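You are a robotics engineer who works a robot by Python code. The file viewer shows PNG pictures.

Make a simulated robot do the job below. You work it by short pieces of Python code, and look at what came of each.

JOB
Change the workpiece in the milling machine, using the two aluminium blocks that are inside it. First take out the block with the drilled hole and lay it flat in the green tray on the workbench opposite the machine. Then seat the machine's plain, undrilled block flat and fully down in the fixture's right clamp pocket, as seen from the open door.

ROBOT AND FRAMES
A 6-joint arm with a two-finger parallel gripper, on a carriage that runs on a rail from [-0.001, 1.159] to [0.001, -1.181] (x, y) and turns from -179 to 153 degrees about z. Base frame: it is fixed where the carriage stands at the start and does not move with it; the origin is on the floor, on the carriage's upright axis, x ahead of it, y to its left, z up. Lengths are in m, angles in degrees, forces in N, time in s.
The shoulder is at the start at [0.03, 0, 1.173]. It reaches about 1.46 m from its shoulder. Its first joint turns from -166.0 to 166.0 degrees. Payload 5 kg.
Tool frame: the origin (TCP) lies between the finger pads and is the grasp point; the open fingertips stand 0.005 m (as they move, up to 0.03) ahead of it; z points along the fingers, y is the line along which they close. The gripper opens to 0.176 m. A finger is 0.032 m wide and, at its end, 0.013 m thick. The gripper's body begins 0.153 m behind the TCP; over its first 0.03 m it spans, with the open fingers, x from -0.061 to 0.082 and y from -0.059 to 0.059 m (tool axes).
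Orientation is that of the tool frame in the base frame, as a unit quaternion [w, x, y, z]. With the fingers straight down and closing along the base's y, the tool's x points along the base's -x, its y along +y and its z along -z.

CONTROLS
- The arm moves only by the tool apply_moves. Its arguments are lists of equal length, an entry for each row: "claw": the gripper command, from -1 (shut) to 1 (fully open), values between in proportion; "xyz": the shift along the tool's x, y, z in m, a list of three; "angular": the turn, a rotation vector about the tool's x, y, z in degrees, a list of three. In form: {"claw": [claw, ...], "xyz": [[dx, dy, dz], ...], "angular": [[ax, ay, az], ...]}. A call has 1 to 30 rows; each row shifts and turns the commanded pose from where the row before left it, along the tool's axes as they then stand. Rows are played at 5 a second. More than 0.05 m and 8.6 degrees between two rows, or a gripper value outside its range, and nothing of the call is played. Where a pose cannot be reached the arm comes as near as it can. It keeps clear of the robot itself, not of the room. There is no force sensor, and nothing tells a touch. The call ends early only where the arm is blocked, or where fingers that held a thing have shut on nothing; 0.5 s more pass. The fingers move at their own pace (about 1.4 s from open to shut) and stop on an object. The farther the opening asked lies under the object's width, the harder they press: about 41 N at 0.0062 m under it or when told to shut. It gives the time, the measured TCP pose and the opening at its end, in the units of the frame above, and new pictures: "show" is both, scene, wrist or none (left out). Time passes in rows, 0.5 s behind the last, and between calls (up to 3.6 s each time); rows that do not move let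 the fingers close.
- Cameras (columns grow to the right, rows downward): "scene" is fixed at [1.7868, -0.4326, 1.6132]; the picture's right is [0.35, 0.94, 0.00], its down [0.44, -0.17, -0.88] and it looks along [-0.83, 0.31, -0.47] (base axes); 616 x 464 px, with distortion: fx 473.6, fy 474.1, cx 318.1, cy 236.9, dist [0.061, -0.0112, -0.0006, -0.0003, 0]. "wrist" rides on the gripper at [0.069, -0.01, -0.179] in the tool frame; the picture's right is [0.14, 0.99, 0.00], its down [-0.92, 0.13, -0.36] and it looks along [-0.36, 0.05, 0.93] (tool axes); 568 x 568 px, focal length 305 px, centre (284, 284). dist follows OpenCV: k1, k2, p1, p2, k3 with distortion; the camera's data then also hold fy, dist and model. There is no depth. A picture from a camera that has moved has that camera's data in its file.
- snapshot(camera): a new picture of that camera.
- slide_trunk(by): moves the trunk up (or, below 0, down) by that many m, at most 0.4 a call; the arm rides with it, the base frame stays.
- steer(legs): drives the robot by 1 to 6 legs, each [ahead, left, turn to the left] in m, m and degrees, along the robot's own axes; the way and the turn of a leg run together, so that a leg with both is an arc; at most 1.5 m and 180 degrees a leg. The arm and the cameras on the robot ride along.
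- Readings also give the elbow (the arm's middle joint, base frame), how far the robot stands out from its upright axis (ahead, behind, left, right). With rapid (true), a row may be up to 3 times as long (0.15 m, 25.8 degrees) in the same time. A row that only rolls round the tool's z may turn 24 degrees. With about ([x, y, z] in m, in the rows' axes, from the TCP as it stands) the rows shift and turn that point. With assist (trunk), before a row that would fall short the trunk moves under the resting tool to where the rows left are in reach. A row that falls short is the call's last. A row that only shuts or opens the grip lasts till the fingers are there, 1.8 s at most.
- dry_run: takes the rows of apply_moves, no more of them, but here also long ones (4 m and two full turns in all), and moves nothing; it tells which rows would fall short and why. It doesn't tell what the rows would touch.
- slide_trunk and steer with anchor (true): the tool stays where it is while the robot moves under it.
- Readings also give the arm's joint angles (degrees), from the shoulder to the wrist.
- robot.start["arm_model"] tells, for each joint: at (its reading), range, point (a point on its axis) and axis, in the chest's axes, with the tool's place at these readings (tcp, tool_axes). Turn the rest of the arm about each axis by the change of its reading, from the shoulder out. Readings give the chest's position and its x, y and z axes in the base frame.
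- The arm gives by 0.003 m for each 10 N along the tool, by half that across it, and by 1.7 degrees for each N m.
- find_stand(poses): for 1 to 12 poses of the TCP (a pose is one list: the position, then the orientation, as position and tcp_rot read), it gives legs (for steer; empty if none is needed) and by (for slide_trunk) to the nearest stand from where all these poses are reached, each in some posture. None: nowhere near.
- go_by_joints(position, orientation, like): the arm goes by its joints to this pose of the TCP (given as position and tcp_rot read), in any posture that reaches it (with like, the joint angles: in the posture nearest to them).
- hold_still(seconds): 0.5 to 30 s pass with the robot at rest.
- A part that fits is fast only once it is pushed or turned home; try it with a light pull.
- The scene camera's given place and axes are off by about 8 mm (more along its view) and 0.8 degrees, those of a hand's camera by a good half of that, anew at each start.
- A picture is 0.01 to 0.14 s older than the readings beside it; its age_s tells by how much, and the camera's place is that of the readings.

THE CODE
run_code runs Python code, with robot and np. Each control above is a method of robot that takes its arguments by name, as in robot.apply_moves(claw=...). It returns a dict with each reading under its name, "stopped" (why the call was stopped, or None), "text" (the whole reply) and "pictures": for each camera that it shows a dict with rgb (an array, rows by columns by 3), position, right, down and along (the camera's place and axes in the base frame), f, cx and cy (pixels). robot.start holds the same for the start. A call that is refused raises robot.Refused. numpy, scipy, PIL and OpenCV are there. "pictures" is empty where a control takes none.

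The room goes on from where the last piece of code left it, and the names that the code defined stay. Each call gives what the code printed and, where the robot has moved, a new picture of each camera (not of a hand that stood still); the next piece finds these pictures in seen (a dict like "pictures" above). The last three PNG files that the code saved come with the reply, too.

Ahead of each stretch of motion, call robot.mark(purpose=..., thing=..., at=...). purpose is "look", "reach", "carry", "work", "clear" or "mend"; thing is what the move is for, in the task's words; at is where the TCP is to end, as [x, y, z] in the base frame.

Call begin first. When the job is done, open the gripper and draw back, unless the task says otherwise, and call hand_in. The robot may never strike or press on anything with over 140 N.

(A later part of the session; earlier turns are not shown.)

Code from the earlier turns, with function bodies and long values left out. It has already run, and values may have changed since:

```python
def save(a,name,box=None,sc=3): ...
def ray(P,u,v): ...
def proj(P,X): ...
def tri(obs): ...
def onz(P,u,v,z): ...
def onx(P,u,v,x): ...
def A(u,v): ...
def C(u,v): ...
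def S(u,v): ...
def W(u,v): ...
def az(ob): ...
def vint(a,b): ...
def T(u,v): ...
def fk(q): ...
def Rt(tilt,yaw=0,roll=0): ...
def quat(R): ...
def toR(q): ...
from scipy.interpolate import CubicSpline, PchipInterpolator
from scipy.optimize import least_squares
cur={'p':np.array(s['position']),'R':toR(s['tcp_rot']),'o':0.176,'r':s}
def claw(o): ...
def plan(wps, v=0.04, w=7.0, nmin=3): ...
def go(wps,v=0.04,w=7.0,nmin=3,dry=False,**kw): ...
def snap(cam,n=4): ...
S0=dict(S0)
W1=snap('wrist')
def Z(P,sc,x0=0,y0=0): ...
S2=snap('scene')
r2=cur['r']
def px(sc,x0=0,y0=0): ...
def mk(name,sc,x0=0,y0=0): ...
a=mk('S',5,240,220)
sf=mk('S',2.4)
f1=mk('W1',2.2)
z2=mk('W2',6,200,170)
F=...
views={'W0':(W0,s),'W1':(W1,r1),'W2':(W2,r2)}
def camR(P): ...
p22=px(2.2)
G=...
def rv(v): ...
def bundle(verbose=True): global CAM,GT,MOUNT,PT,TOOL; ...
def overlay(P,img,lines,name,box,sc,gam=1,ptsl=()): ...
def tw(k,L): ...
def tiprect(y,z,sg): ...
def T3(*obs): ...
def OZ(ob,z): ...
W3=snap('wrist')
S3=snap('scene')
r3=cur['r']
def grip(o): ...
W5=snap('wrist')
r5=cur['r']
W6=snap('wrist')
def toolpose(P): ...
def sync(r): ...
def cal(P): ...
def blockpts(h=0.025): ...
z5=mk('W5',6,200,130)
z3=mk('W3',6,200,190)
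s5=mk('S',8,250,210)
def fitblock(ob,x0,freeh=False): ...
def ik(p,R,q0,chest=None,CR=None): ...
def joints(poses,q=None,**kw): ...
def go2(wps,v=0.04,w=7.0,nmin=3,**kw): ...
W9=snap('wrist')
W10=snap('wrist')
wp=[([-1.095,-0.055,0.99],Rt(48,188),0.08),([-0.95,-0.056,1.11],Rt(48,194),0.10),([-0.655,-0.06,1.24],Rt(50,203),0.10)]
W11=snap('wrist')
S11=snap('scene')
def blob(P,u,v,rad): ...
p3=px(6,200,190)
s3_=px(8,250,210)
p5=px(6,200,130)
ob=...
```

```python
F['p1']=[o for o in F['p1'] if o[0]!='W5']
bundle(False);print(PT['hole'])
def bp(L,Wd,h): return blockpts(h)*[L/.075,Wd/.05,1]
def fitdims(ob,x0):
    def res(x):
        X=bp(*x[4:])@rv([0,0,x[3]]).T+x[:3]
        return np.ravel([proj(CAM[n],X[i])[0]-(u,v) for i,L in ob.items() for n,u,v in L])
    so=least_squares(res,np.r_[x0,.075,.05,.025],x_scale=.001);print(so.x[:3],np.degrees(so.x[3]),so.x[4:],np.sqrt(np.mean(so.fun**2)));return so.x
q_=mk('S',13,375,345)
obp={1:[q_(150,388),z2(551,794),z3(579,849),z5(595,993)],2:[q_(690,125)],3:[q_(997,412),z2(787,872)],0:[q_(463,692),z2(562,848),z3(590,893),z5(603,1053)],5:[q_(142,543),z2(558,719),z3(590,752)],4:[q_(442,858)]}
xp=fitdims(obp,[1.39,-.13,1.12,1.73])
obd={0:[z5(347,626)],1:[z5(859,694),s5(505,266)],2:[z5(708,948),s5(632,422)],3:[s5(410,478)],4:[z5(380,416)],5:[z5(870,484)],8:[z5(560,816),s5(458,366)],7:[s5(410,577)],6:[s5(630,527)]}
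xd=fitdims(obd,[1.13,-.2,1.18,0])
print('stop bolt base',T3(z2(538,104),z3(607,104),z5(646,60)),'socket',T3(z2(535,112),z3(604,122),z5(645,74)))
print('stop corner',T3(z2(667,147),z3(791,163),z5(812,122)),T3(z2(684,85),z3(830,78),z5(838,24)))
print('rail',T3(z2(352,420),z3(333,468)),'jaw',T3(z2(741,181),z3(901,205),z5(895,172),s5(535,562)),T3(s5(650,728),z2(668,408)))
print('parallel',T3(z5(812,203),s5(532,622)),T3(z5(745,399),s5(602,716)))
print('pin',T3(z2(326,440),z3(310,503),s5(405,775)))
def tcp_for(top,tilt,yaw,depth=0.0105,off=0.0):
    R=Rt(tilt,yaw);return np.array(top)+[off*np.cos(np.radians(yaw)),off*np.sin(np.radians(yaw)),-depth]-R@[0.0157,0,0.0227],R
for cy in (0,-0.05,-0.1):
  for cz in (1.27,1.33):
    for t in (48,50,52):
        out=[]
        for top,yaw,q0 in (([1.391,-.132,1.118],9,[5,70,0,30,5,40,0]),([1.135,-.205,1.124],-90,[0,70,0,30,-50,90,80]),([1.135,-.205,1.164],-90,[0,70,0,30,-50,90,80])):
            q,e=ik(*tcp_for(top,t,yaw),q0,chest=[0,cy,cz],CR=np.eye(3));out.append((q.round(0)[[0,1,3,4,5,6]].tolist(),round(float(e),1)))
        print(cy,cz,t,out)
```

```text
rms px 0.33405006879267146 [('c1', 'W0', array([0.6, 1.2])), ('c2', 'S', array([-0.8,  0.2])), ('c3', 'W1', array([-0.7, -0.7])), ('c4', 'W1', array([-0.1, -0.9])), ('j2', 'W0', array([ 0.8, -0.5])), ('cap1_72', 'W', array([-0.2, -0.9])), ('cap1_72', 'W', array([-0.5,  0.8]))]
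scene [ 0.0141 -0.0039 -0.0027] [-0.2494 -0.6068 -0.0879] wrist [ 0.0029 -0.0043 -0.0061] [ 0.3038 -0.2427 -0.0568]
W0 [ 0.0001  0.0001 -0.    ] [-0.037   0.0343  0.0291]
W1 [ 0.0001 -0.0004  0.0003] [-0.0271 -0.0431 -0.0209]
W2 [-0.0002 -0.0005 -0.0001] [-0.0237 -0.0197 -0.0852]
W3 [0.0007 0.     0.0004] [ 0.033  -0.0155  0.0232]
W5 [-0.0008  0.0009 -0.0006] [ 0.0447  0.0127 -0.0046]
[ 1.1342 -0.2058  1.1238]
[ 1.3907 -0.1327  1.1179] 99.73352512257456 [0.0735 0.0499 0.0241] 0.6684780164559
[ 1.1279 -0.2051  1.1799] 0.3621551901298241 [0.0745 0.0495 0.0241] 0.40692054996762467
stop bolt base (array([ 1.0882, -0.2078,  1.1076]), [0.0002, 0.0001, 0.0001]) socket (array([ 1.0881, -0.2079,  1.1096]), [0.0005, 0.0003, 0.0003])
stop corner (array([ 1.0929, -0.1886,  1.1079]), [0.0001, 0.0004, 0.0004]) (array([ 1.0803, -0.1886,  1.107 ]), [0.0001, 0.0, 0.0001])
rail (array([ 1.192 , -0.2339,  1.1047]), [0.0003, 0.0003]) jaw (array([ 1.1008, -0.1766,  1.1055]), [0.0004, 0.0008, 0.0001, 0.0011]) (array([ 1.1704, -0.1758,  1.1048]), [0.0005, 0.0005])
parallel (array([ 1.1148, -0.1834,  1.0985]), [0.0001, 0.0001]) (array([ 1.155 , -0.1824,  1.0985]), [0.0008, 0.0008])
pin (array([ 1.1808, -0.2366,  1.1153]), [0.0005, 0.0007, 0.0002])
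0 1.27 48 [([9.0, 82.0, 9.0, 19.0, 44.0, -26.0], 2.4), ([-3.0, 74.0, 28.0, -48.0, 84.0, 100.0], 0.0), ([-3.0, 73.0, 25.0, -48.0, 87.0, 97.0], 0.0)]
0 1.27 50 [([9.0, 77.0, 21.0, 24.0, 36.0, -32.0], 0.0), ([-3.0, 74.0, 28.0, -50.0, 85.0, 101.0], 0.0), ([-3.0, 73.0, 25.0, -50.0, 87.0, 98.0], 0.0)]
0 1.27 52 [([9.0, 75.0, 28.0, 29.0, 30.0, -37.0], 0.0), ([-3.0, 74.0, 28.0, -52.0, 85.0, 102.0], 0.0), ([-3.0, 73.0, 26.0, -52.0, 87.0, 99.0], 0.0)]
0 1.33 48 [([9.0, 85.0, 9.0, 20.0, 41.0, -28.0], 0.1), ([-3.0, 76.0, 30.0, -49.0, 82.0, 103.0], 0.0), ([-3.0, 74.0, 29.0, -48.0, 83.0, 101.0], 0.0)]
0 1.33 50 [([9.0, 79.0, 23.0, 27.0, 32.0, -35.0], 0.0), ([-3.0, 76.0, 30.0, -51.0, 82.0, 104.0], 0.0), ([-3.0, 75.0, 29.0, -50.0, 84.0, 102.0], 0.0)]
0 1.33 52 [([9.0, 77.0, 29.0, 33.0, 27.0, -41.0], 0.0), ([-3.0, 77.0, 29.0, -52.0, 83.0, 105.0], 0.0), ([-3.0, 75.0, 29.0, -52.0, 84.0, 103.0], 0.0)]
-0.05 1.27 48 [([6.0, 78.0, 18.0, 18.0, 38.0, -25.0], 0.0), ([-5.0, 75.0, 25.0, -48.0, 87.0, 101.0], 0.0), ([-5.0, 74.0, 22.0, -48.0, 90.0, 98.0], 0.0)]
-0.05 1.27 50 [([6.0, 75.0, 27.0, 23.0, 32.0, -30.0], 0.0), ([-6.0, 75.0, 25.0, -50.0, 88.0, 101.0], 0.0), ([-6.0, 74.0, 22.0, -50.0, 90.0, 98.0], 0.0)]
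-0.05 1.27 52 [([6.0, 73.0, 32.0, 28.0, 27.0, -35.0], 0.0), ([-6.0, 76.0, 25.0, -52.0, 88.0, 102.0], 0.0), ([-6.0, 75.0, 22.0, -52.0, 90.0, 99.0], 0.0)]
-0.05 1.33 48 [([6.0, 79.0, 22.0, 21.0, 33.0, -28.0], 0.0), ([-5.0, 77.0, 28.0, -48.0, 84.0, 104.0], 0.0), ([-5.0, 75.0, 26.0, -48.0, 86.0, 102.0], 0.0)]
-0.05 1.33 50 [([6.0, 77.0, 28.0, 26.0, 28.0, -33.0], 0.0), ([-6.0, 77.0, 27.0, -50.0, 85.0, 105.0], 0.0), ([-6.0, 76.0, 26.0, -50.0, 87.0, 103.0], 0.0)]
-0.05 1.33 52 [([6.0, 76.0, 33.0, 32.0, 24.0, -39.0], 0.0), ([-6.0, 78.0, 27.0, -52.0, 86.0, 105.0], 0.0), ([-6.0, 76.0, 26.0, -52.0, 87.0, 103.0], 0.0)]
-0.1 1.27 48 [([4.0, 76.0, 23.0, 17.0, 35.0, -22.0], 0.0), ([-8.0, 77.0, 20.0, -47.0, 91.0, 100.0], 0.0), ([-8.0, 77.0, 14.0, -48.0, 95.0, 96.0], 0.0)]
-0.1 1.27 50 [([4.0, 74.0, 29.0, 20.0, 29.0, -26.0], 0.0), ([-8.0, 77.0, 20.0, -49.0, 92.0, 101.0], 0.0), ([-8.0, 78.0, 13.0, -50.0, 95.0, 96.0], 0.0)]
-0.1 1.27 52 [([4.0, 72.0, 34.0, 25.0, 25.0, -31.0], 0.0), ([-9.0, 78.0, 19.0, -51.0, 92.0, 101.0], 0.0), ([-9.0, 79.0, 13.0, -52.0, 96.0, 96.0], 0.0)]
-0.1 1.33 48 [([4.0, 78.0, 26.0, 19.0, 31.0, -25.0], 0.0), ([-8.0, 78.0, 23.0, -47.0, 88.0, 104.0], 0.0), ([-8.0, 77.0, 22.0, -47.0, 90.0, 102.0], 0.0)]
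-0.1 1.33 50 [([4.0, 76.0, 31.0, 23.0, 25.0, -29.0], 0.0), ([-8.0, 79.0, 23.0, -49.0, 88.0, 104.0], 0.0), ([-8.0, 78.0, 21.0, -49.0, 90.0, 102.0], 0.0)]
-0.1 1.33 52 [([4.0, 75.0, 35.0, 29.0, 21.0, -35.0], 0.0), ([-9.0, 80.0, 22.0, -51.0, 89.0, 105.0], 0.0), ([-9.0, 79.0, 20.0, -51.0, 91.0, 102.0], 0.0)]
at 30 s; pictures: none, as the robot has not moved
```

```python
CAM['W6']=cal(W6)
def O(ob): return (CAM[ob[0]],)+tuple(ob[1:])
print('hose',vint(O(f1(1050,900)),O(sf(1115,500))),vint(O(f1(1050,1100)),O(sf(1115,400))),vint(O(f1(997,1000)),O(sf(1080,480))))
robot.mark(purpose='reach',thing='plain, undrilled block',at=[1.383,-0.134,1.134])
r=robot.steer(legs=[[0,0,160.4]]);print(r['text'],r['stopped'])
sync(r)
wp=[([1.0,-0.165,1.22],Rt(51,9),0.1),([1.335,-0.142,1.185],Rt(51,9.5),0.1)]
_=joints(go(wp,dry=True))
```

```text
hose [1.0919 0.1435] [1.0914 0.1277] [1.0982 0.1007]
clock: 36.8
position: [0.6399, -0.1614, 1.2388]
tcp_rot: [0.424, -0.027, 0.905, 0.015]
opening: 0.1003
joint angles: [26.4, 4.6, 0.0, 141.5, 117.0, 25.6, -139.6]
elbow: [0.1191, -0.0445, 1.8162]
trunk travel left (down, up): [-0.14, 0.21]
robot x, y, heading: [-0.0018, 0.002, -0.4]
stands out: [0.674, 0.247, 1.389, 1.412]
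chest position: [-0.0004, -0.0005, 1.1726]
chest axes: [[1.0, -0.0014, 0.0], [0.0014, 1.0, -0.0001], [0.0, 0.0001, 1.0]] None
sync [ 0.641  -0.1609  1.2387] [  3.1887 -50.2536   0.3683]
19 rows every row is in reach
[ 0.653 -0.161  1.238] [  26.    5.    0.  140.  117.   25. -139.] 0.0
[ 0.681 -0.162  1.238] [  24.    7.    0.  138.  117.   25. -138.] 0.0
[ 0.722 -0.163  1.236] [  23.   10.    0.  134.  117.   24. -137.] 0.0
[ 0.763 -0.164  1.234] [  21.   13.    0.  130.  115.   23. -135.] 0.0
[ 0.804 -0.164  1.232] [  20.   16.    0.  125.  113.   22. -132.] 0.0
[ 0.845 -0.165  1.23 ] [  19.   19.    0.  121.  110.   21. -128.] 0.0
[ 0.886 -0.165  1.228] [  18.   22.    0.  116.  106.   20. -124.] 0.0
[ 0.928 -0.165  1.225] [  17.   25.    0.  111.  102.   20. -119.] 0.0
[ 0.969 -0.165  1.222] [  16.   28.    0.  106.   96.   19. -113.] 0.0
[ 1.01  -0.165  1.219] [  16.   31.    0.  101.   90.   19. -106.] 0.0
[ 1.051 -0.164  1.216] [ 15.  34.   0.  95.  83.  19. -98.] 0.0
[ 1.092 -0.163  1.213] [ 14.  37.   0.  89.  75.  19. -89.] 0.0
[ 1.132 -0.16   1.209] [ 13.  40.   0.  83.  66.  19. -80.] 0.0
[ 1.173 -0.158  1.204] [ 13.  44.   0.  77.  58.  20. -70.] 0.0
[ 1.214 -0.154  1.2  ] [ 12.  47.   0.  69.  50.  22. -61.] 0.0
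[ 1.255 -0.15   1.195] [ 11.  52.   0.  61.  42.  24. -52.] 0.0
[ 1.296 -0.146  1.19 ] [ 10.  56.   0.  51.  35.  28. -44.] 0.0
[ 1.324 -0.143  1.186] [ 10.  60.   0.  42.  30.  31. -39.] 0.0
[ 1.335 -0.142  1.185] [ 10.  62.   0.  38.  28.  33. -37.] 0.0
at 37 s; pictures: scene, wrist
```

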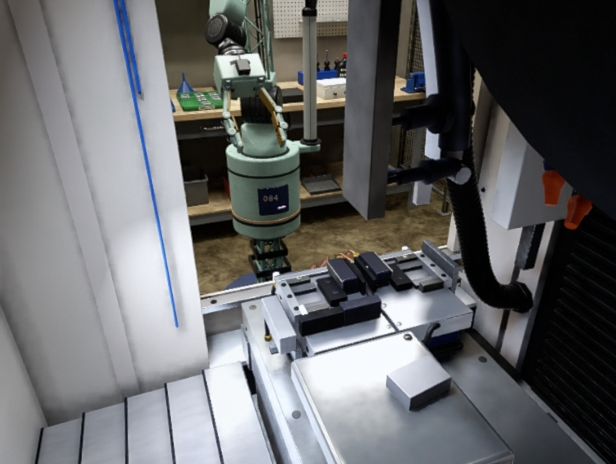

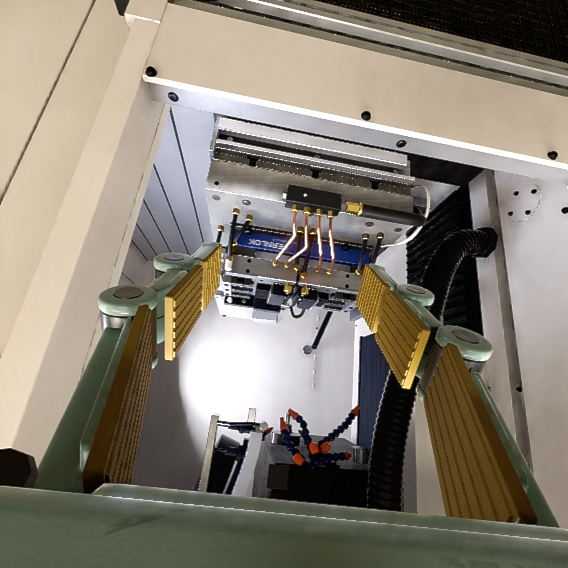

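```python
W12=snap('wrist');S12=snap('scene');r12=cur['r'];CAM['W12']=cal(W12)
save((255*(W1['rgb']/255)**.4).astype(np.uint8),'a.png',(420,160,568,540),3.5)
save((255*(S0['rgb']/255)**.45).astype(np.uint8),'b.png',(410,0,560,330),4)
save((255*(W12['rgb']/255)**.4).astype(np.uint8),'c.png',(340,200,530,530),4)
```

```text
at 37 s; pictures: a.png, b.png, c.png
```

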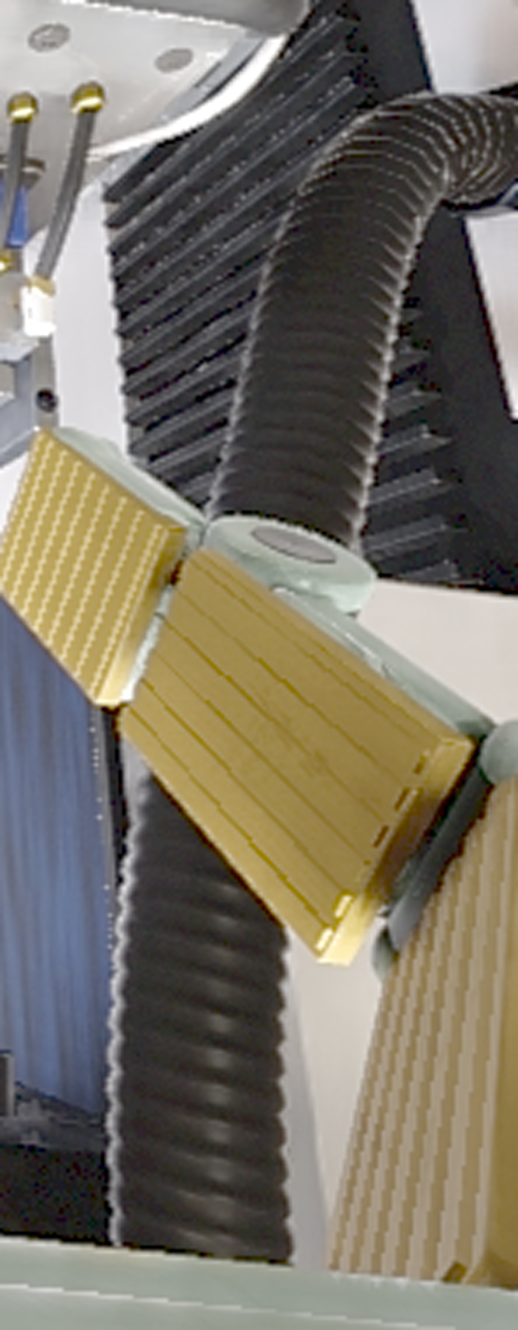

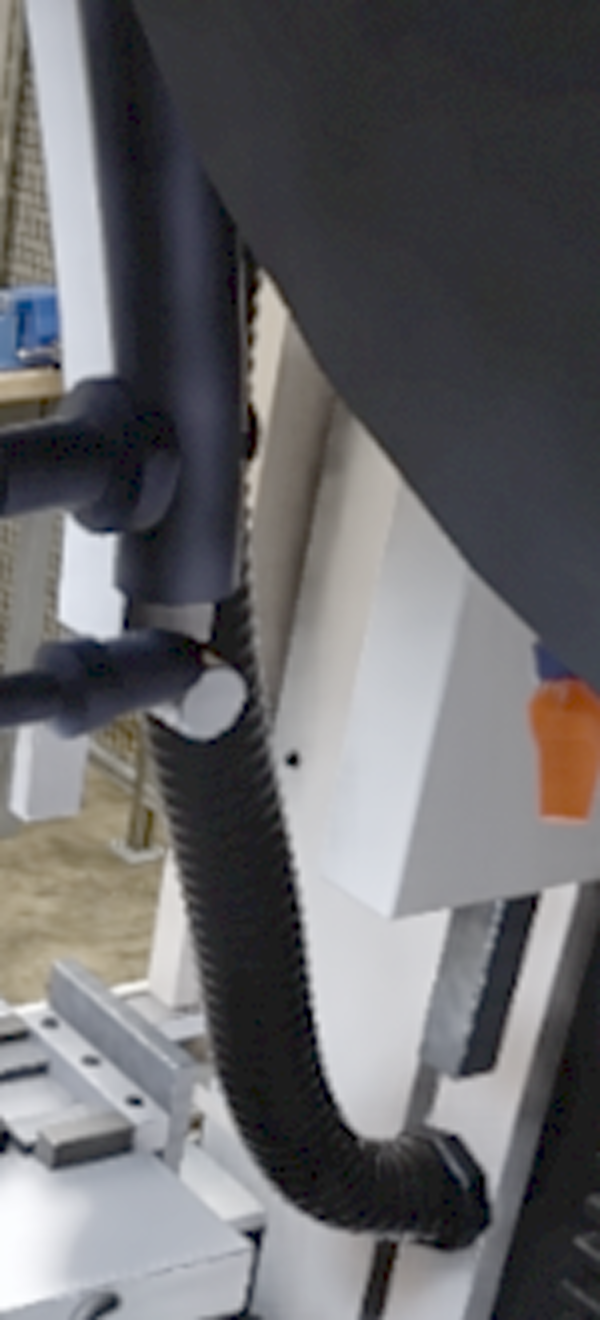

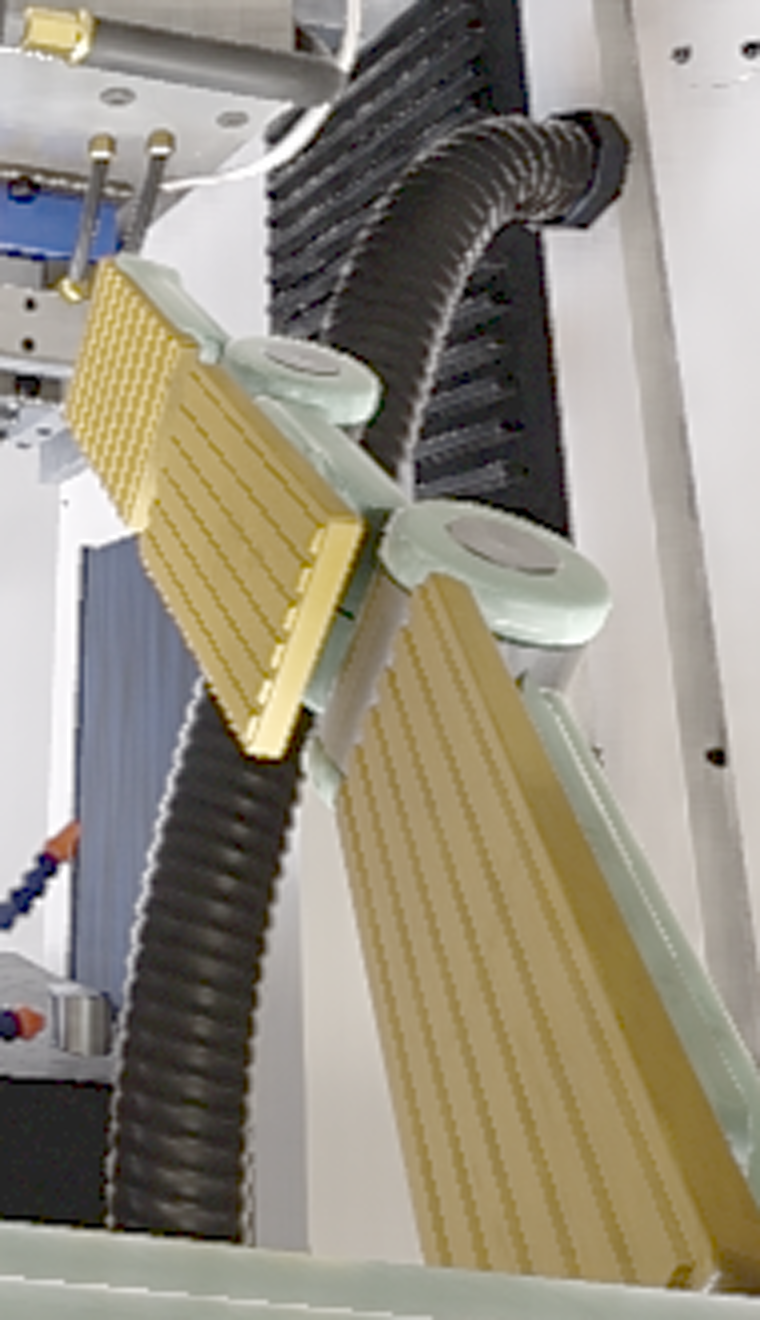

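```python
def dense(L,n=200):
    L=np.array(L,float);t=np.r_[0,np.cumsum(np.linalg.norm(np.diff(L,axis=0),axis=1))];return PchipInterpolator(t,L)(np.linspace(0,t[-1],n))
h1=mk('W1',3.5,420,160);hs=mk('S',4,410,0);h12=mk('W12',4,340,200)
cS=dense([(190,250),(180,400),(183,520),(192,620),(207,720),(238,870),(262,1020),(300,1140),(370,1187),(450,1188)])
c12=dense([(590,170),(500,170),(440,225),(385,340),(250,720),(215,850),(187,1020),(177,1220)])
for p in [(380,200),(325,320),(290,500),(215,870),(203,970),(200,1080),(205,1230)]:
    o=[]
    for cv,f in ((cS,hs),(c12,h12)):
        R_=[T3(h1(*p),f(*q)) for q in cv];R_=[x for x in R_ if .8<x[0][0]<1.6];o.append(min(R_,key=lambda x:x[1][0]))
    print(p,o)
# wrist size
for nm,Sx,r in (('a.png',S3,r3),('b.png',S2,r2)):
    p,R,P=fk(r['joint angles']);wc=P[5]+r['chest position']
    d=wc-CAM['S']['position'];d/=np.linalg.norm(d);e1=np.cross(d,[0,0,1]);e1/=np.linalg.norm(e1);e2=np.cross(d,e1);th=np.linspace(0,6.283,40)
    overlay(CAM['S'],Sx['rgb'],[[wc+rr*(np.cos(t)*e1+np.sin(t)*e2) for t in th] for rr in (.05,.07)],nm,(205,10,335,190),6,gam=.5,ptsl=[wc])
```

```text
(380, 200) [(array([1.0926, 0.3036, 0.9392]), [0.0002, 0.0002]), (array([1.0302, 0.2391, 0.9908]), [0.0001, 0.0001])]
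(325, 320) [(array([1.0592, 0.2231, 1.0489]), [0.0003, 0.0003]), (array([1.0703, 0.2335, 1.0418]), [0.0002, 0.0002])]
(290, 500) [(array([1.0581, 0.1869, 1.1547]), [0.0003, 0.0003]), (array([1.0159, 0.1507, 1.1727]), [0.0004, 0.0004])]
(215, 870) [(array([1.0575, 0.1254, 1.3298]), [0.0001, 0.0001]), (array([1.0298, 0.1053, 1.3312]), [0.0, 0.0])]
(203, 970) [(array([1.0583, 0.1157, 1.3695]), [0.0001, 0.0001]), (array([1.0401, 0.1026, 1.3685]), [0.0004, 0.0004])]
(200, 1080) [(array([1.057 , 0.1086, 1.4106]), [0.0006, 0.0006]), (array([1.0416, 0.0979, 1.4081]), [0.0001, 0.0001])]
(205, 1230) [(array([1.0566, 0.1039, 1.4602]), [0.0004, 0.0004]), (array([1.0442, 0.0956, 1.4581]), [0.0005, 0.0005])]
at 37 s; pictures: a.png, b.png
```

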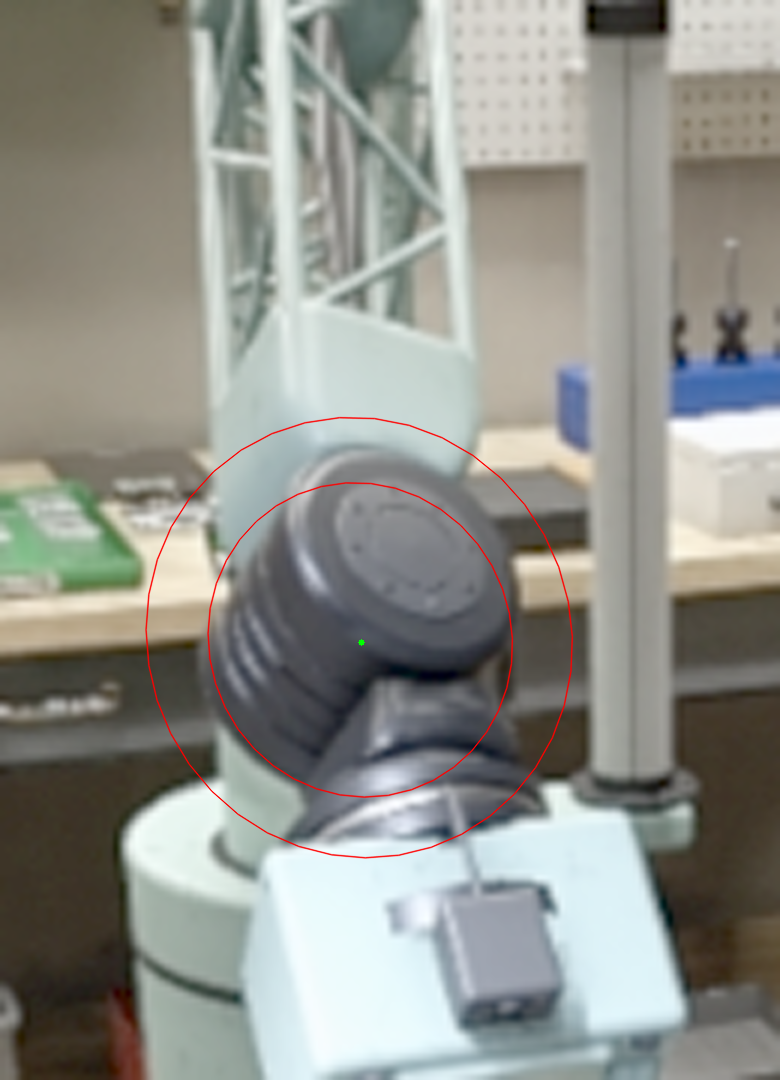

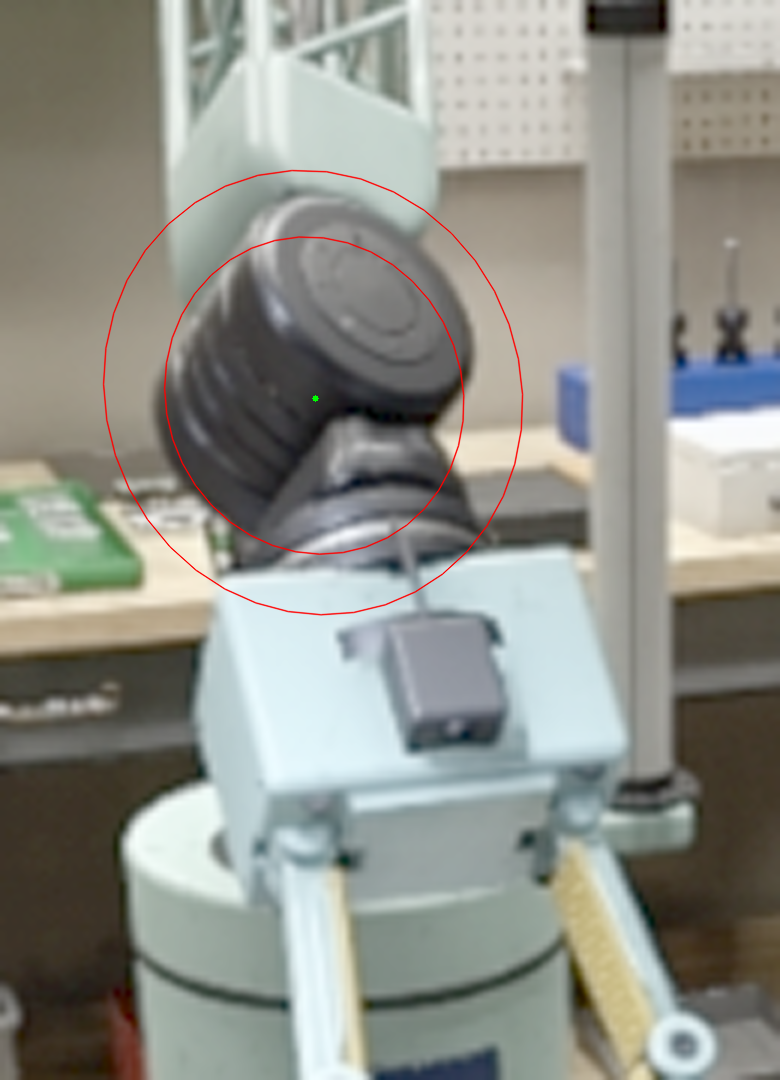

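```python
for n,p in dict(boxA=(268,708),boxB=(848,555),bolt=(838,585),boxC=(430,1040),plateA=(370,668),plateB=(1162,458)).items(): print(n,OZ(a(*p),1.093))
print('cover edge',[ (lambda o,d:o+d*(-0.134-o[1])/d[1])(*ray(*O(hs(*p)))) for p in [(25,0),(55,250),(60,600),(12,810)]])
hose=dense([[1.058,.187,1.155],[1.05,.118,1.33],[1.05,.11,1.37],[1.05,.104,1.41],[1.05,.1,1.46],[1.05,.095,1.6]],60)
def gap(q,chest):
    p,R,P=fk(q);P=P+chest;L=np.linspace(P[4],P[5],40);return np.linalg.norm(L[:,None]-hose[None],axis=2).min()-0.03-0.05
for cz in (1.30,1.33,1.36):
    print('trunk',cz)
    for top,t,yaw,q0 in (([1.391,-.132,1.118],50,9.5,[5,70,0,30,5,40,0]),([1.391,-.132,1.128],50,9.5,[5,70,0,30,5,40,0]),([1.312,-.145,1.118],35,0,[5,70,0,30,5,40,0]),([1.312,-.145,1.118],34,0,[5,70,0,30,5,40,0]),([1.30,-.145,1.16],35,0,[5,70,0,30,5,40,0]),([1.135,-.205,1.124],35,-90,[0,70,0,30,-50,90,80]),([1.135,-.205,1.17],35,-90,[0,70,0,30,-50,90,80])):
        q,e=ik(*tcp_for(top,t,yaw),q0,chest=[0,0,cz],CR=np.eye(3));print(top,t,yaw,q.round(0),round(e,1),round(gap(q,[0,0,cz]),3),fk(q)[2][[3,5]].ravel()+[0,0,cz]*2)
```

```text
boxA [ 1.2781 -0.2813  1.093 ]
boxB [ 1.2779 -0.0793  1.093 ]
bolt [ 1.2897 -0.0899  1.093 ]
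boxC [ 1.4073 -0.2787  1.093 ]
plateA [ 1.2728 -0.2462  1.093 ]
plateB [1.2703 0.0498 1.093 ]
cover edge [array([ 1.2952, -0.134 ,  1.5828]), array([ 1.3235, -0.134 ,  1.5238]), array([ 1.3459, -0.134 ,  1.4318]), array([ 1.3328, -0.134 ,  1.3595])]
trunk 1.3
[1.391, -0.132, 1.118] 50 9.5 [  9.  78.   0.  22.  26.  34. -34.] 0.0 0.186 [ 0.6671 -0.1013  1.388   1.1322 -0.1753  1.3481]
[1.391, -0.132, 1.128] 50 9.5 [  9.  78.   0.  22.  25.  35. -33.] 0.0 0.185 [ 0.6666 -0.1012  1.3916  1.1322 -0.1753  1.3581]
[1.312, -0.145, 1.118] 35 0 [  8.  72.   0.  30.   6.  43. -11.] 0.0 0.155 [ 0.6553 -0.0831  1.4612  1.1208 -0.145   1.4079]
[1.312, -0.145, 1.118] 34 0 [  8.  73.   0.  27.   6.  47. -10.] 0.0 0.154 [ 0.6589 -0.0832  1.4467  1.1261 -0.145   1.4111]
[1.3, -0.145, 1.16] 35 0 [  8.  68.   0.  34.   6.  44. -11.] 0.0 0.154 [ 0.6433 -0.0824  1.5024  1.1088 -0.145   1.4499]
[1.135, -0.205, 1.124] 35 -90 [  1.  73.   0.  27. -35.  82.  95.] 0.0 0.035 [ 0.6638 -0.0079  1.4491  1.135  -0.0138  1.4139]
[1.135, -0.205, 1.17] 35 -90 [  1.  72.   0.  22. -35.  86.  92.] 0.0 0.032 [ 0.6625 -0.0079  1.4545  1.135  -0.0138  1.4599]
trunk 1.33
[1.391, -0.132, 1.118] 50 9.5 [  9.  79.   0.  23.  27.  32. -36.] 0.0 0.185 [ 0.6688 -0.1016  1.4045  1.1322 -0.1753  1.3481]
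[1.391, -0.132, 1.128] 50 9.5 [  9.  79.   0.  23.  27.  33. -35.] 0.0 0.184 [ 0.6682 -0.1015  1.4094  1.1322 -0.1753  1.3581]
[1.312, -0.145, 1.118] 35 0 [  8.  73.   0.  32.   7.  41. -11.] 0.0 0.155 [ 0.6579 -0.0834  1.4806  1.1208 -0.145   1.4079]
[1.312, -0.145, 1.118] 34 0 [  8.  74.   0.  28.   6.  44. -11.] 0.0 0.154 [ 0.6609 -0.0834  1.4675  1.1261 -0.145   1.4111]
[1.3, -0.145, 1.16] 35 0 [  8.  69.   0.  36.   7.  41. -11.] 0.0 0.154 [ 0.6462 -0.0828  1.5235  1.1088 -0.145   1.4499]
[1.135, -0.205, 1.124] 35 -90 [  1.  74.   0.  29. -36.  80.  97.] 0.0 0.034 [ 0.6658 -0.0079  1.4701  1.135  -0.0138  1.4139]
[1.135, -0.205, 1.17] 35 -90 [  1.  73.   0.  26. -35.  83.  94.] 0.0 0.032 [ 0.663  -0.0079  1.4824  1.135  -0.0138  1.4599]
trunk 1.36
[1.391, -0.132, 1.118] 50 9.5 [  9.  81.   0.  23.  28.  31. -37.] 0.0 0.185 [ 0.6705 -0.1019  1.4175  1.1322 -0.1753  1.3481]
[1.391, -0.132, 1.128] 50 9.5 [  9.  80.   0.  23.  28.  31. -37.] 0.0 0.184 [ 0.67   -0.1018  1.4236  1.1322 -0.1753  1.3581]
[1.312, -0.145, 1.118] 35 0 [  8.  74.   0.  33.   7.  39. -12.] 0.0 0.154 [ 0.6609 -0.0838  1.4976  1.1208 -0.145   1.4079]
[1.312, -0.145, 1.118] 34 0 [  8.  75.   0.  30.   6.  42. -11.] 0.0 0.154 [ 0.6634 -0.0838  1.4854  1.1261 -0.145   1.4111]
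[1.3, -0.145, 1.16] 35 0 [  8.  70.   0.  37.   7.  39. -12.] 0.0 0.154 [ 0.6495 -0.0832  1.5423  1.1088 -0.145   1.4499]
[1.135, -0.205, 1.124] 35 -90 [  1.  75.   0.  30. -36.  78.  98.] 0.0 0.034 [ 0.6683 -0.0079  1.4882  1.135  -0.0138  1.4139]
[1.135, -0.205, 1.17] 35 -90 [  1.  73.   0.  28. -36.  81.  96.] 0.0 0.032 [ 0.6646 -0.0079  1.5053  1.135  -0.0138  1.4599]
at 37 s; pictures: none, as the robot has not moved
```

```python
go2([([1.0,-0.165,1.22],Rt(50,9),0.1),([1.335,-0.142,1.18],Rt(50,9.5),0.095)])
r=robot.slide_trunk(by=0.165,anchor=True);print(r['text'],r['stopped']);sync(r)
W13=snap('wrist');S13=snap('scene');r13=r
save(W13['rgb'],'a.png',None,2.2)
save((255*(W13['rgb']/255)**1.8).astype(np.uint8),'b.png',(210,190,390,330),7)
save(S13['rgb'],'c.png',(330,240,480,420),7)
```

```text
clock: 41.7
position: [1.3342, -0.1428, 1.179]
tcp_rot: [0.42, -0.075, 0.904, 0.034]
opening: 0.0945
joint angles: [9.8, 62.6, 0.0, 37.5, 26.4, 34.5, -35.1]
elbow: [0.6208, -0.0989, 1.4288]
joints allow a turn about the tool's z of: [200.0, -130.0]
trunk travel left (down, up): [-0.14, 0.21]
robot x, y, heading: [-0.0018, 0.0021, -0.4]
stands out: [1.375, 0.247, 1.389, 1.412]
chest position: [-0.0004, -0.0005, 1.1725]
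chest axes: [[1.0, -0.0018, 0.0], [0.0018, 1.0, -0.0001], [0.0, 0.0001, 1.0]]
stopped None err mm [-0.8 -0.8 -1. ] deg [-0.114   0.1512 -0.0555]
clock: 44.6
position: [1.3338, -0.1425, 1.1778]
tcp_rot: [0.42, -0.075, 0.904, 0.034]
opening: 0.0945
joint angles: [9.8, 68.0, 0.0, 45.4, 39.7, 23.2, -50.2]
elbow: [0.6401, -0.1057, 1.536]
trunk travel left (down, up): [-0.305, 0.045]
robot x, y, heading: [-0.0018, 0.0021, -0.4]
stands out: [1.375, 0.247, 1.389, 1.412]
chest position: [0.0001, 0.0004, 1.3364]
chest axes: [[1.0, -0.0019, 0.0], [0.0019, 1.0, 0.0], [0.0, 0.0, 1.0]] None
sync [ 1.3345 -0.142   1.1782] [  9.664  -49.9398  -0.253 ]
at 45 s; pictures: scene, wrist, a.png, b.png, c.png
```

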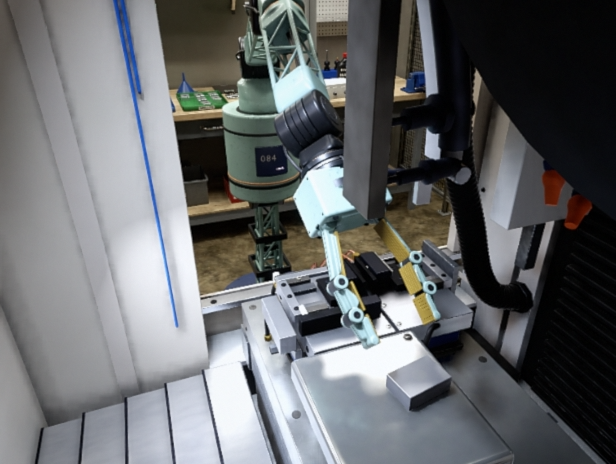

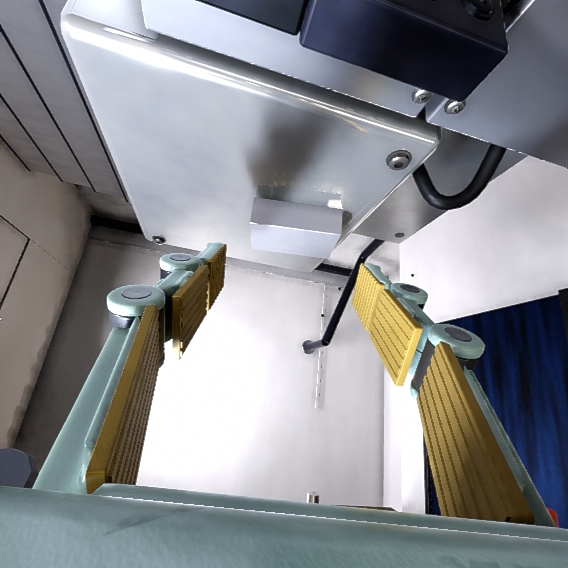

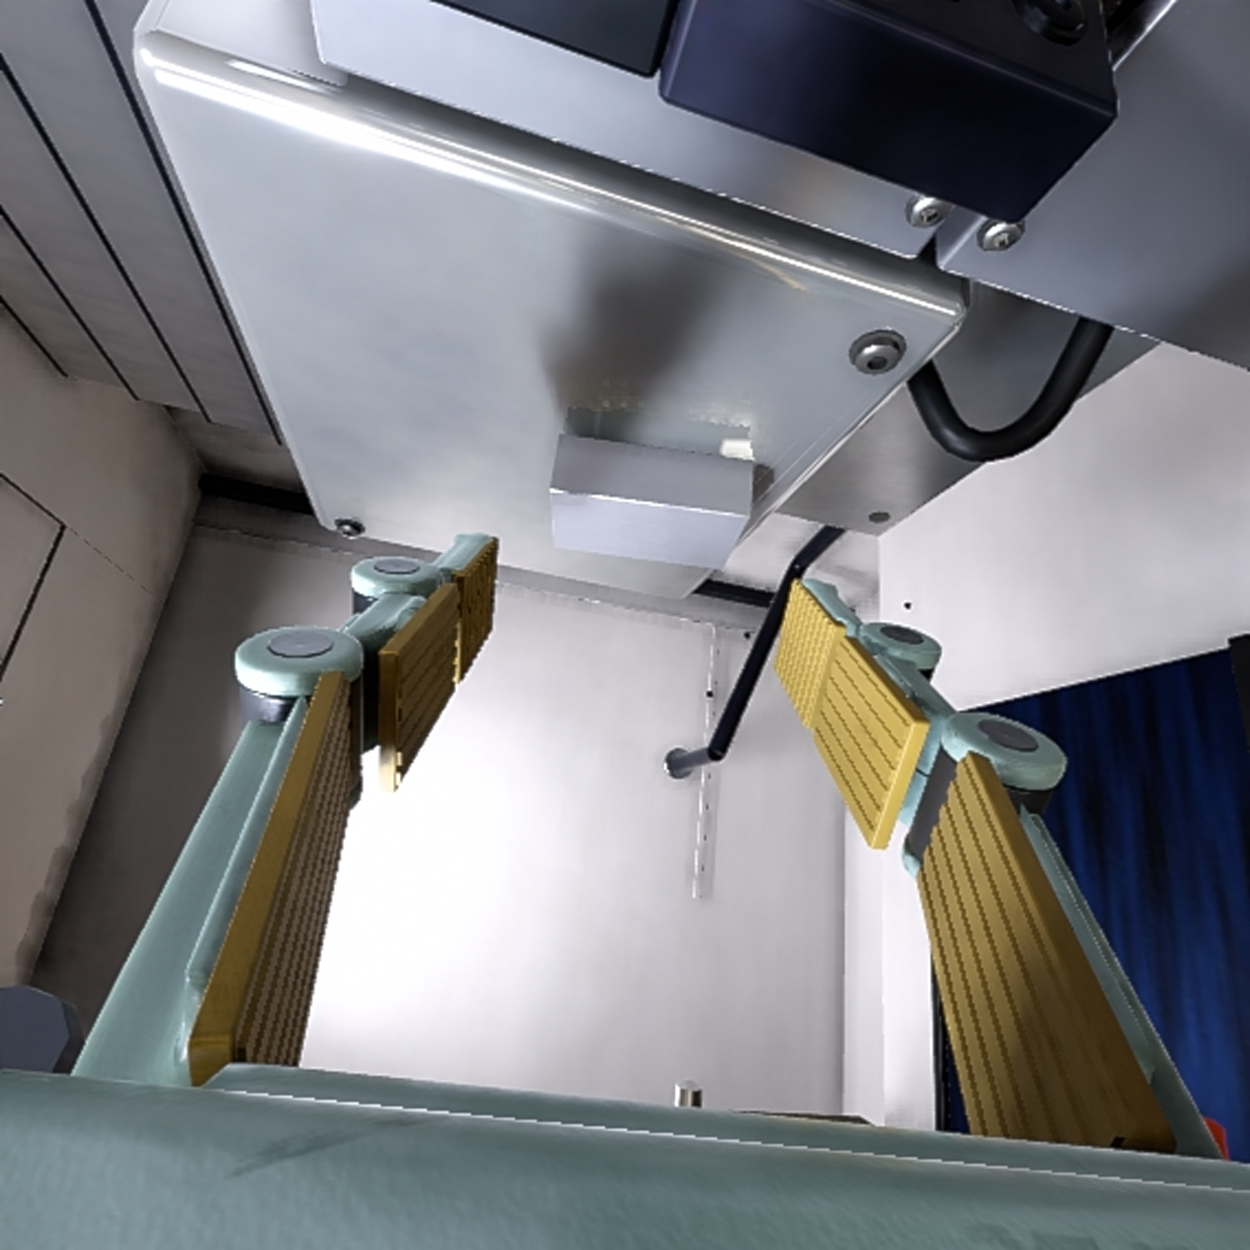

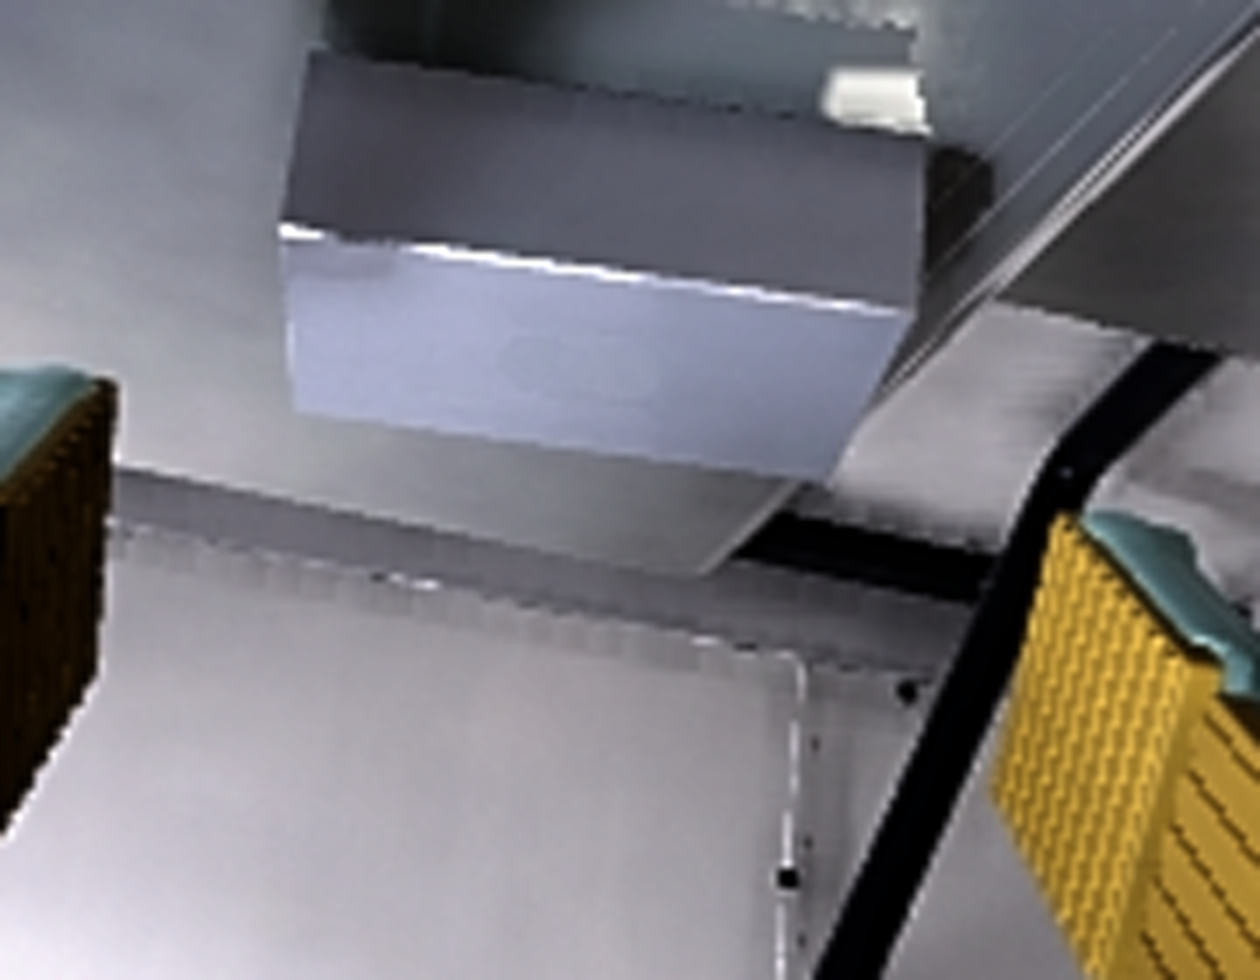

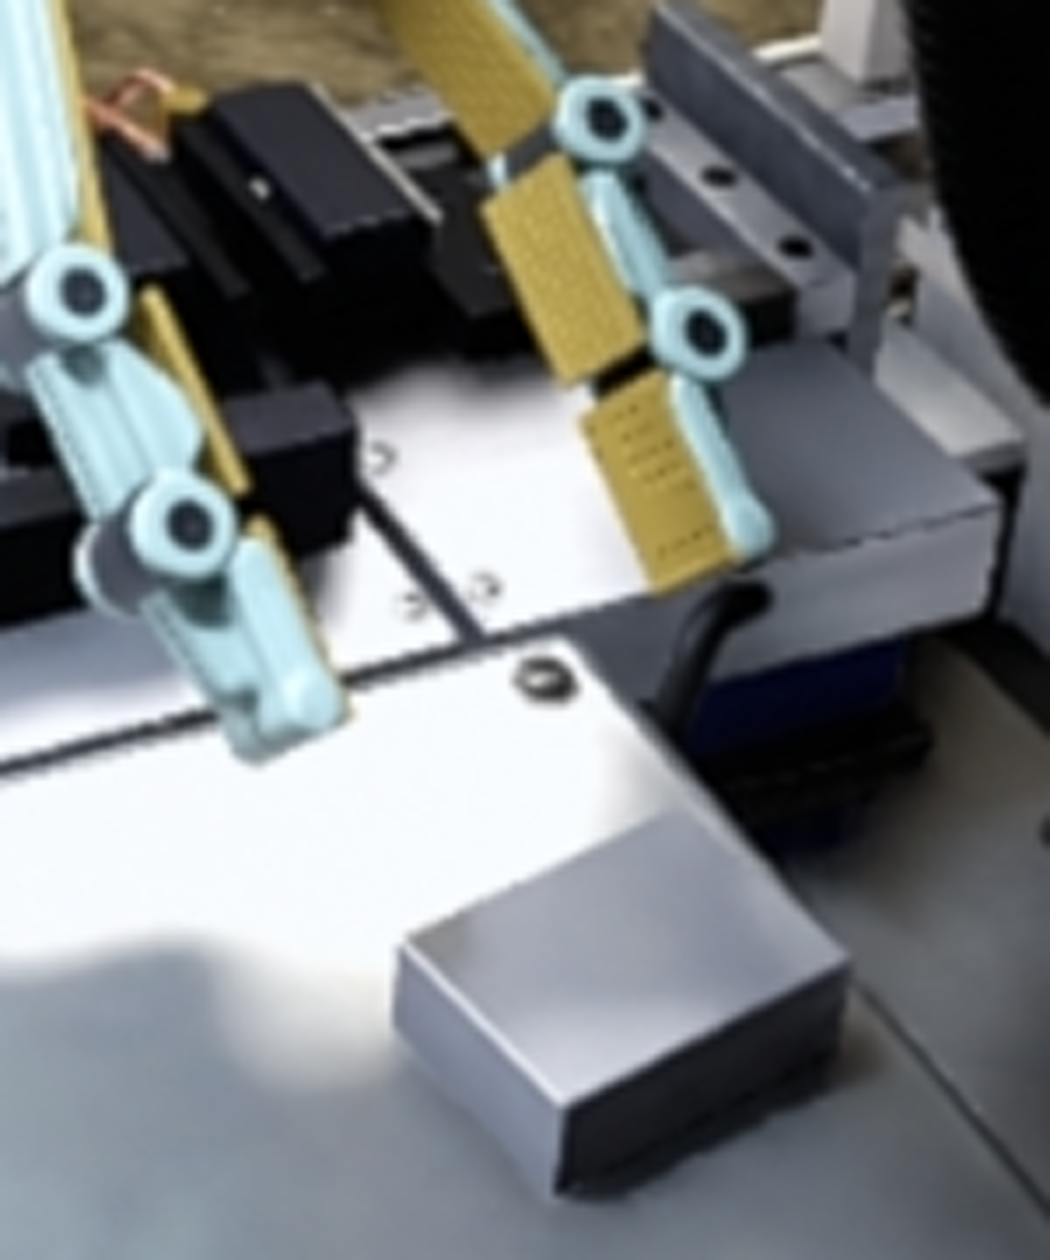

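```python
views['W13']=(W13,r13)
f13=mk('W13',2.2);z13=mk('W13',7,210,190);s13=mk('S',7,330,240);p13=px(7,210,190);ps13=px(7,330,240)
F['cb']=[s13(546,678),f13(878,354)]
F['pb1']=[s13(412,604),f13(928,209)];F['pb2']=[s13(483,587),f13(1001,233)]
F['q1']=[s13(400,940),z13(277,231),z2(551,794),z3(579,849),z5(595,993)]
F['q2']=[s13(678,808),z13(915,313)];F['q3']=[s13(852,962),z13(829,480),z2(787,872)];F['q0']=[s13(564,1108),z13(296,408),z2(562,848),z3(590,893)]
F['q5']=[s13(393,1025),z13(311,47),z2(558,719),z3(590,752)]
G['cap2_95']=[('W','W13',1,-1)+p22(396,566),('W','W13',1,1)+p22(901,633),('S','W13',-1,-1)+ps13(187,524),('S','W13',-1,1)+ps13(705,332)]
G['cap1_95']=[('W','W13',1,-1)+p22(300,645),('W','W13',1,1)+p22(1007,734),('S','W13',-1,-1)+ps13(82,291),('S','W13',-1,1)+ps13(606,119)]
G['tip_95']=[('W','W13',1,1)+p13(1056,512),('W','W13',-1,1)+p13(989,792),('W','W13',1,-1)+p13(120,380),('W','W13',-1,-1)+p13(100,675),('S','W13',1,1)+ps13(657,595)]
bundle(False)
for k in ('hole','b1','b2','b3','cb','pb1','q0','q1','q2','q3','q5'): print(k,PT[k])
print(GT)
obp={1:F['q1'],2:F['q2'],3:F['q3'],0:F['q0'],5:F['q5'],4:[s13(554,1195)],6:[z13(926,135)]}
xp=fitdims(obp,[1.39,-.13,1.12,1.73])
print(TOOL['W13'][0],cur['p'])
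print('flat edge',OZ(f13(400,160),1.093),OZ(f13(800,290),1.093))
```

```text
rms px 0.4037842818886511 [('c1', 'W0', array([0.6, 1.2])), ('c2', 'S', array([-0.8,  0.2])), ('c3', 'W1', array([-0.7, -0.7])), ('c4', 'W1', array([-0.1, -0.9])), ('j2', 'W0', array([ 0.8, -0.5])), ('q3', 'W2', array([ 2.7, -0.9])), ('cap1_72', 'W', array([-0.1, -0.8])), ('cap1_72', 'W', array([-0.3,  0.8]))]
scene [ 0.0141 -0.0033 -0.0032] [-0.2052 -0.6034 -0.0407] wrist [ 0.0032 -0.0044 -0.0056] [ 0.2759 -0.3339 -0.0399]
W0 [ 0.      0.0001 -0.0001] [-0.0581  0.0624  0.0569]
W1 [-0.     -0.0004  0.0002] [-0.0338 -0.0166 -0.0023]
W2 [-0.     -0.0004  0.0001] [-0.0252  0.0189 -0.0073]
W3 [0.0009 0.0002 0.0006] [ 0.0186 -0.0178 -0.0181]
W5 [-0.0009  0.0011 -0.0003] [ 0.0616 -0.0763  0.0202]
W13 [ 0.     -0.0003 -0.0005] [ 0.036  -0.0101 -0.0694]
hole [ 1.1347 -0.2057  1.1239]
b1 [ 1.0969 -0.2417  1.1078]
b2 [ 1.1351 -0.2417  1.1077]
b3 [ 1.1732 -0.2418  1.1077]
cb [ 1.2924 -0.0907  1.0958]
pb1 [ 1.2526 -0.1041  1.0903]
q0 [ 1.4219 -0.1639  1.1183]
q1 [ 1.3736 -0.1732  1.1181]
q2 [ 1.3597 -0.0999  1.1182]
q3 [ 1.4089 -0.0912  1.1184]
q5 [ 1.3727 -0.173   1.0941]
{'cap1_72': array([ 0.0173,  0.0553, -0.0715]), 'cap2_72': array([ 0.0171,  0.0545, -0.0208]), 'cap2_176': array([ 0.0171,  0.1063, -0.0455]), 'tip_72': array([0.0157, 0.0365, 0.0232]), 'cap2_63': array([ 0.0173,  0.0498, -0.0204]), 'cap2_50': array([ 0.0174,  0.0426, -0.0207]), 'tip_63': array([0.0158, 0.0317, 0.0233]), 'cap2_95': array([ 0.0174,  0.0652, -0.0235]), 'cap1_95': array([ 0.0172,  0.0665, -0.0735]), 'tip_95': array([0.0158, 0.0474, 0.0213])}
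[ 1.3909 -0.1321  1.1183] 100.19337013336086 [0.0741 0.05   0.0241] 0.5360044572445826
[ 1.3352 -0.1418  1.1781] [ 1.3345 -0.142   1.1782]
flat edge [ 1.2804 -0.2262  1.093 ] [ 1.2819 -0.1214  1.093 ]
at 45 s; pictures: none, as the robot has not moved
```

```python
def tcp_for(top,tilt,yaw,depth=0.0105,off=0.0):
    R=Rt(tilt,yaw);return np.array(top)+[off*np.cos(np.radians(yaw)),off*np.sin(np.radians(yaw)),-depth]-R@[0.0157,0,0.0231],R
cur['p']=np.array([1.335,-0.142,1.1782])
pg,Rg=tcp_for([1.391,-0.1321,1.1183],50,10.2,0.012);print(pg)
robot.mark(purpose='reach',thing='plain, undrilled block',at=pg.tolist())
go2([(pg+[-0.012,-0.002,0.018],Rg,0.092),(pg,Rg,0.092)],v=0.02)
r=grip(0.0)
W14=snap('wrist');S14=snap('scene');r14=r
save(W14['rgb'],'b.png',(200,180,400,330),6)
save(S14['rgb'],'c.png',(350,290,490,420),7)
```

```text
[ 1.3835 -0.1334  1.1332]
clock: 46.1
position: [1.3827, -0.1347, 1.1327]
tcp_rot: [0.419, -0.081, 0.903, 0.039]
opening: 0.0917
joint angles: [9.1, 80.1, 0.0, 22.1, 28.3, 32.8, -37.1]
elbow: [0.6674, -0.1031, 1.4018]
joints allow a turn about the tool's z of: [210.0, -130.0]
trunk travel left (down, up): [-0.305, 0.045]
robot x, y, heading: [-0.0018, 0.002, -0.4]
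stands out: [1.424, 0.247, 1.389, 1.412]
chest position: [0.0001, 0.0004, 1.3364]
chest axes: [[1.0, -0.0019, -0.0001], [0.0019, 1.0, 0.0], [0.0001, 0.0, 1.0]]
stopped None err mm [-0.8163 -1.2535 -0.4753] deg [0.108  0.2262 0.1198]
opening 0.0748 [1.3816, -0.1334, 1.1342] None
at 47 s; pictures: scene, wrist, b.png, c.png
```

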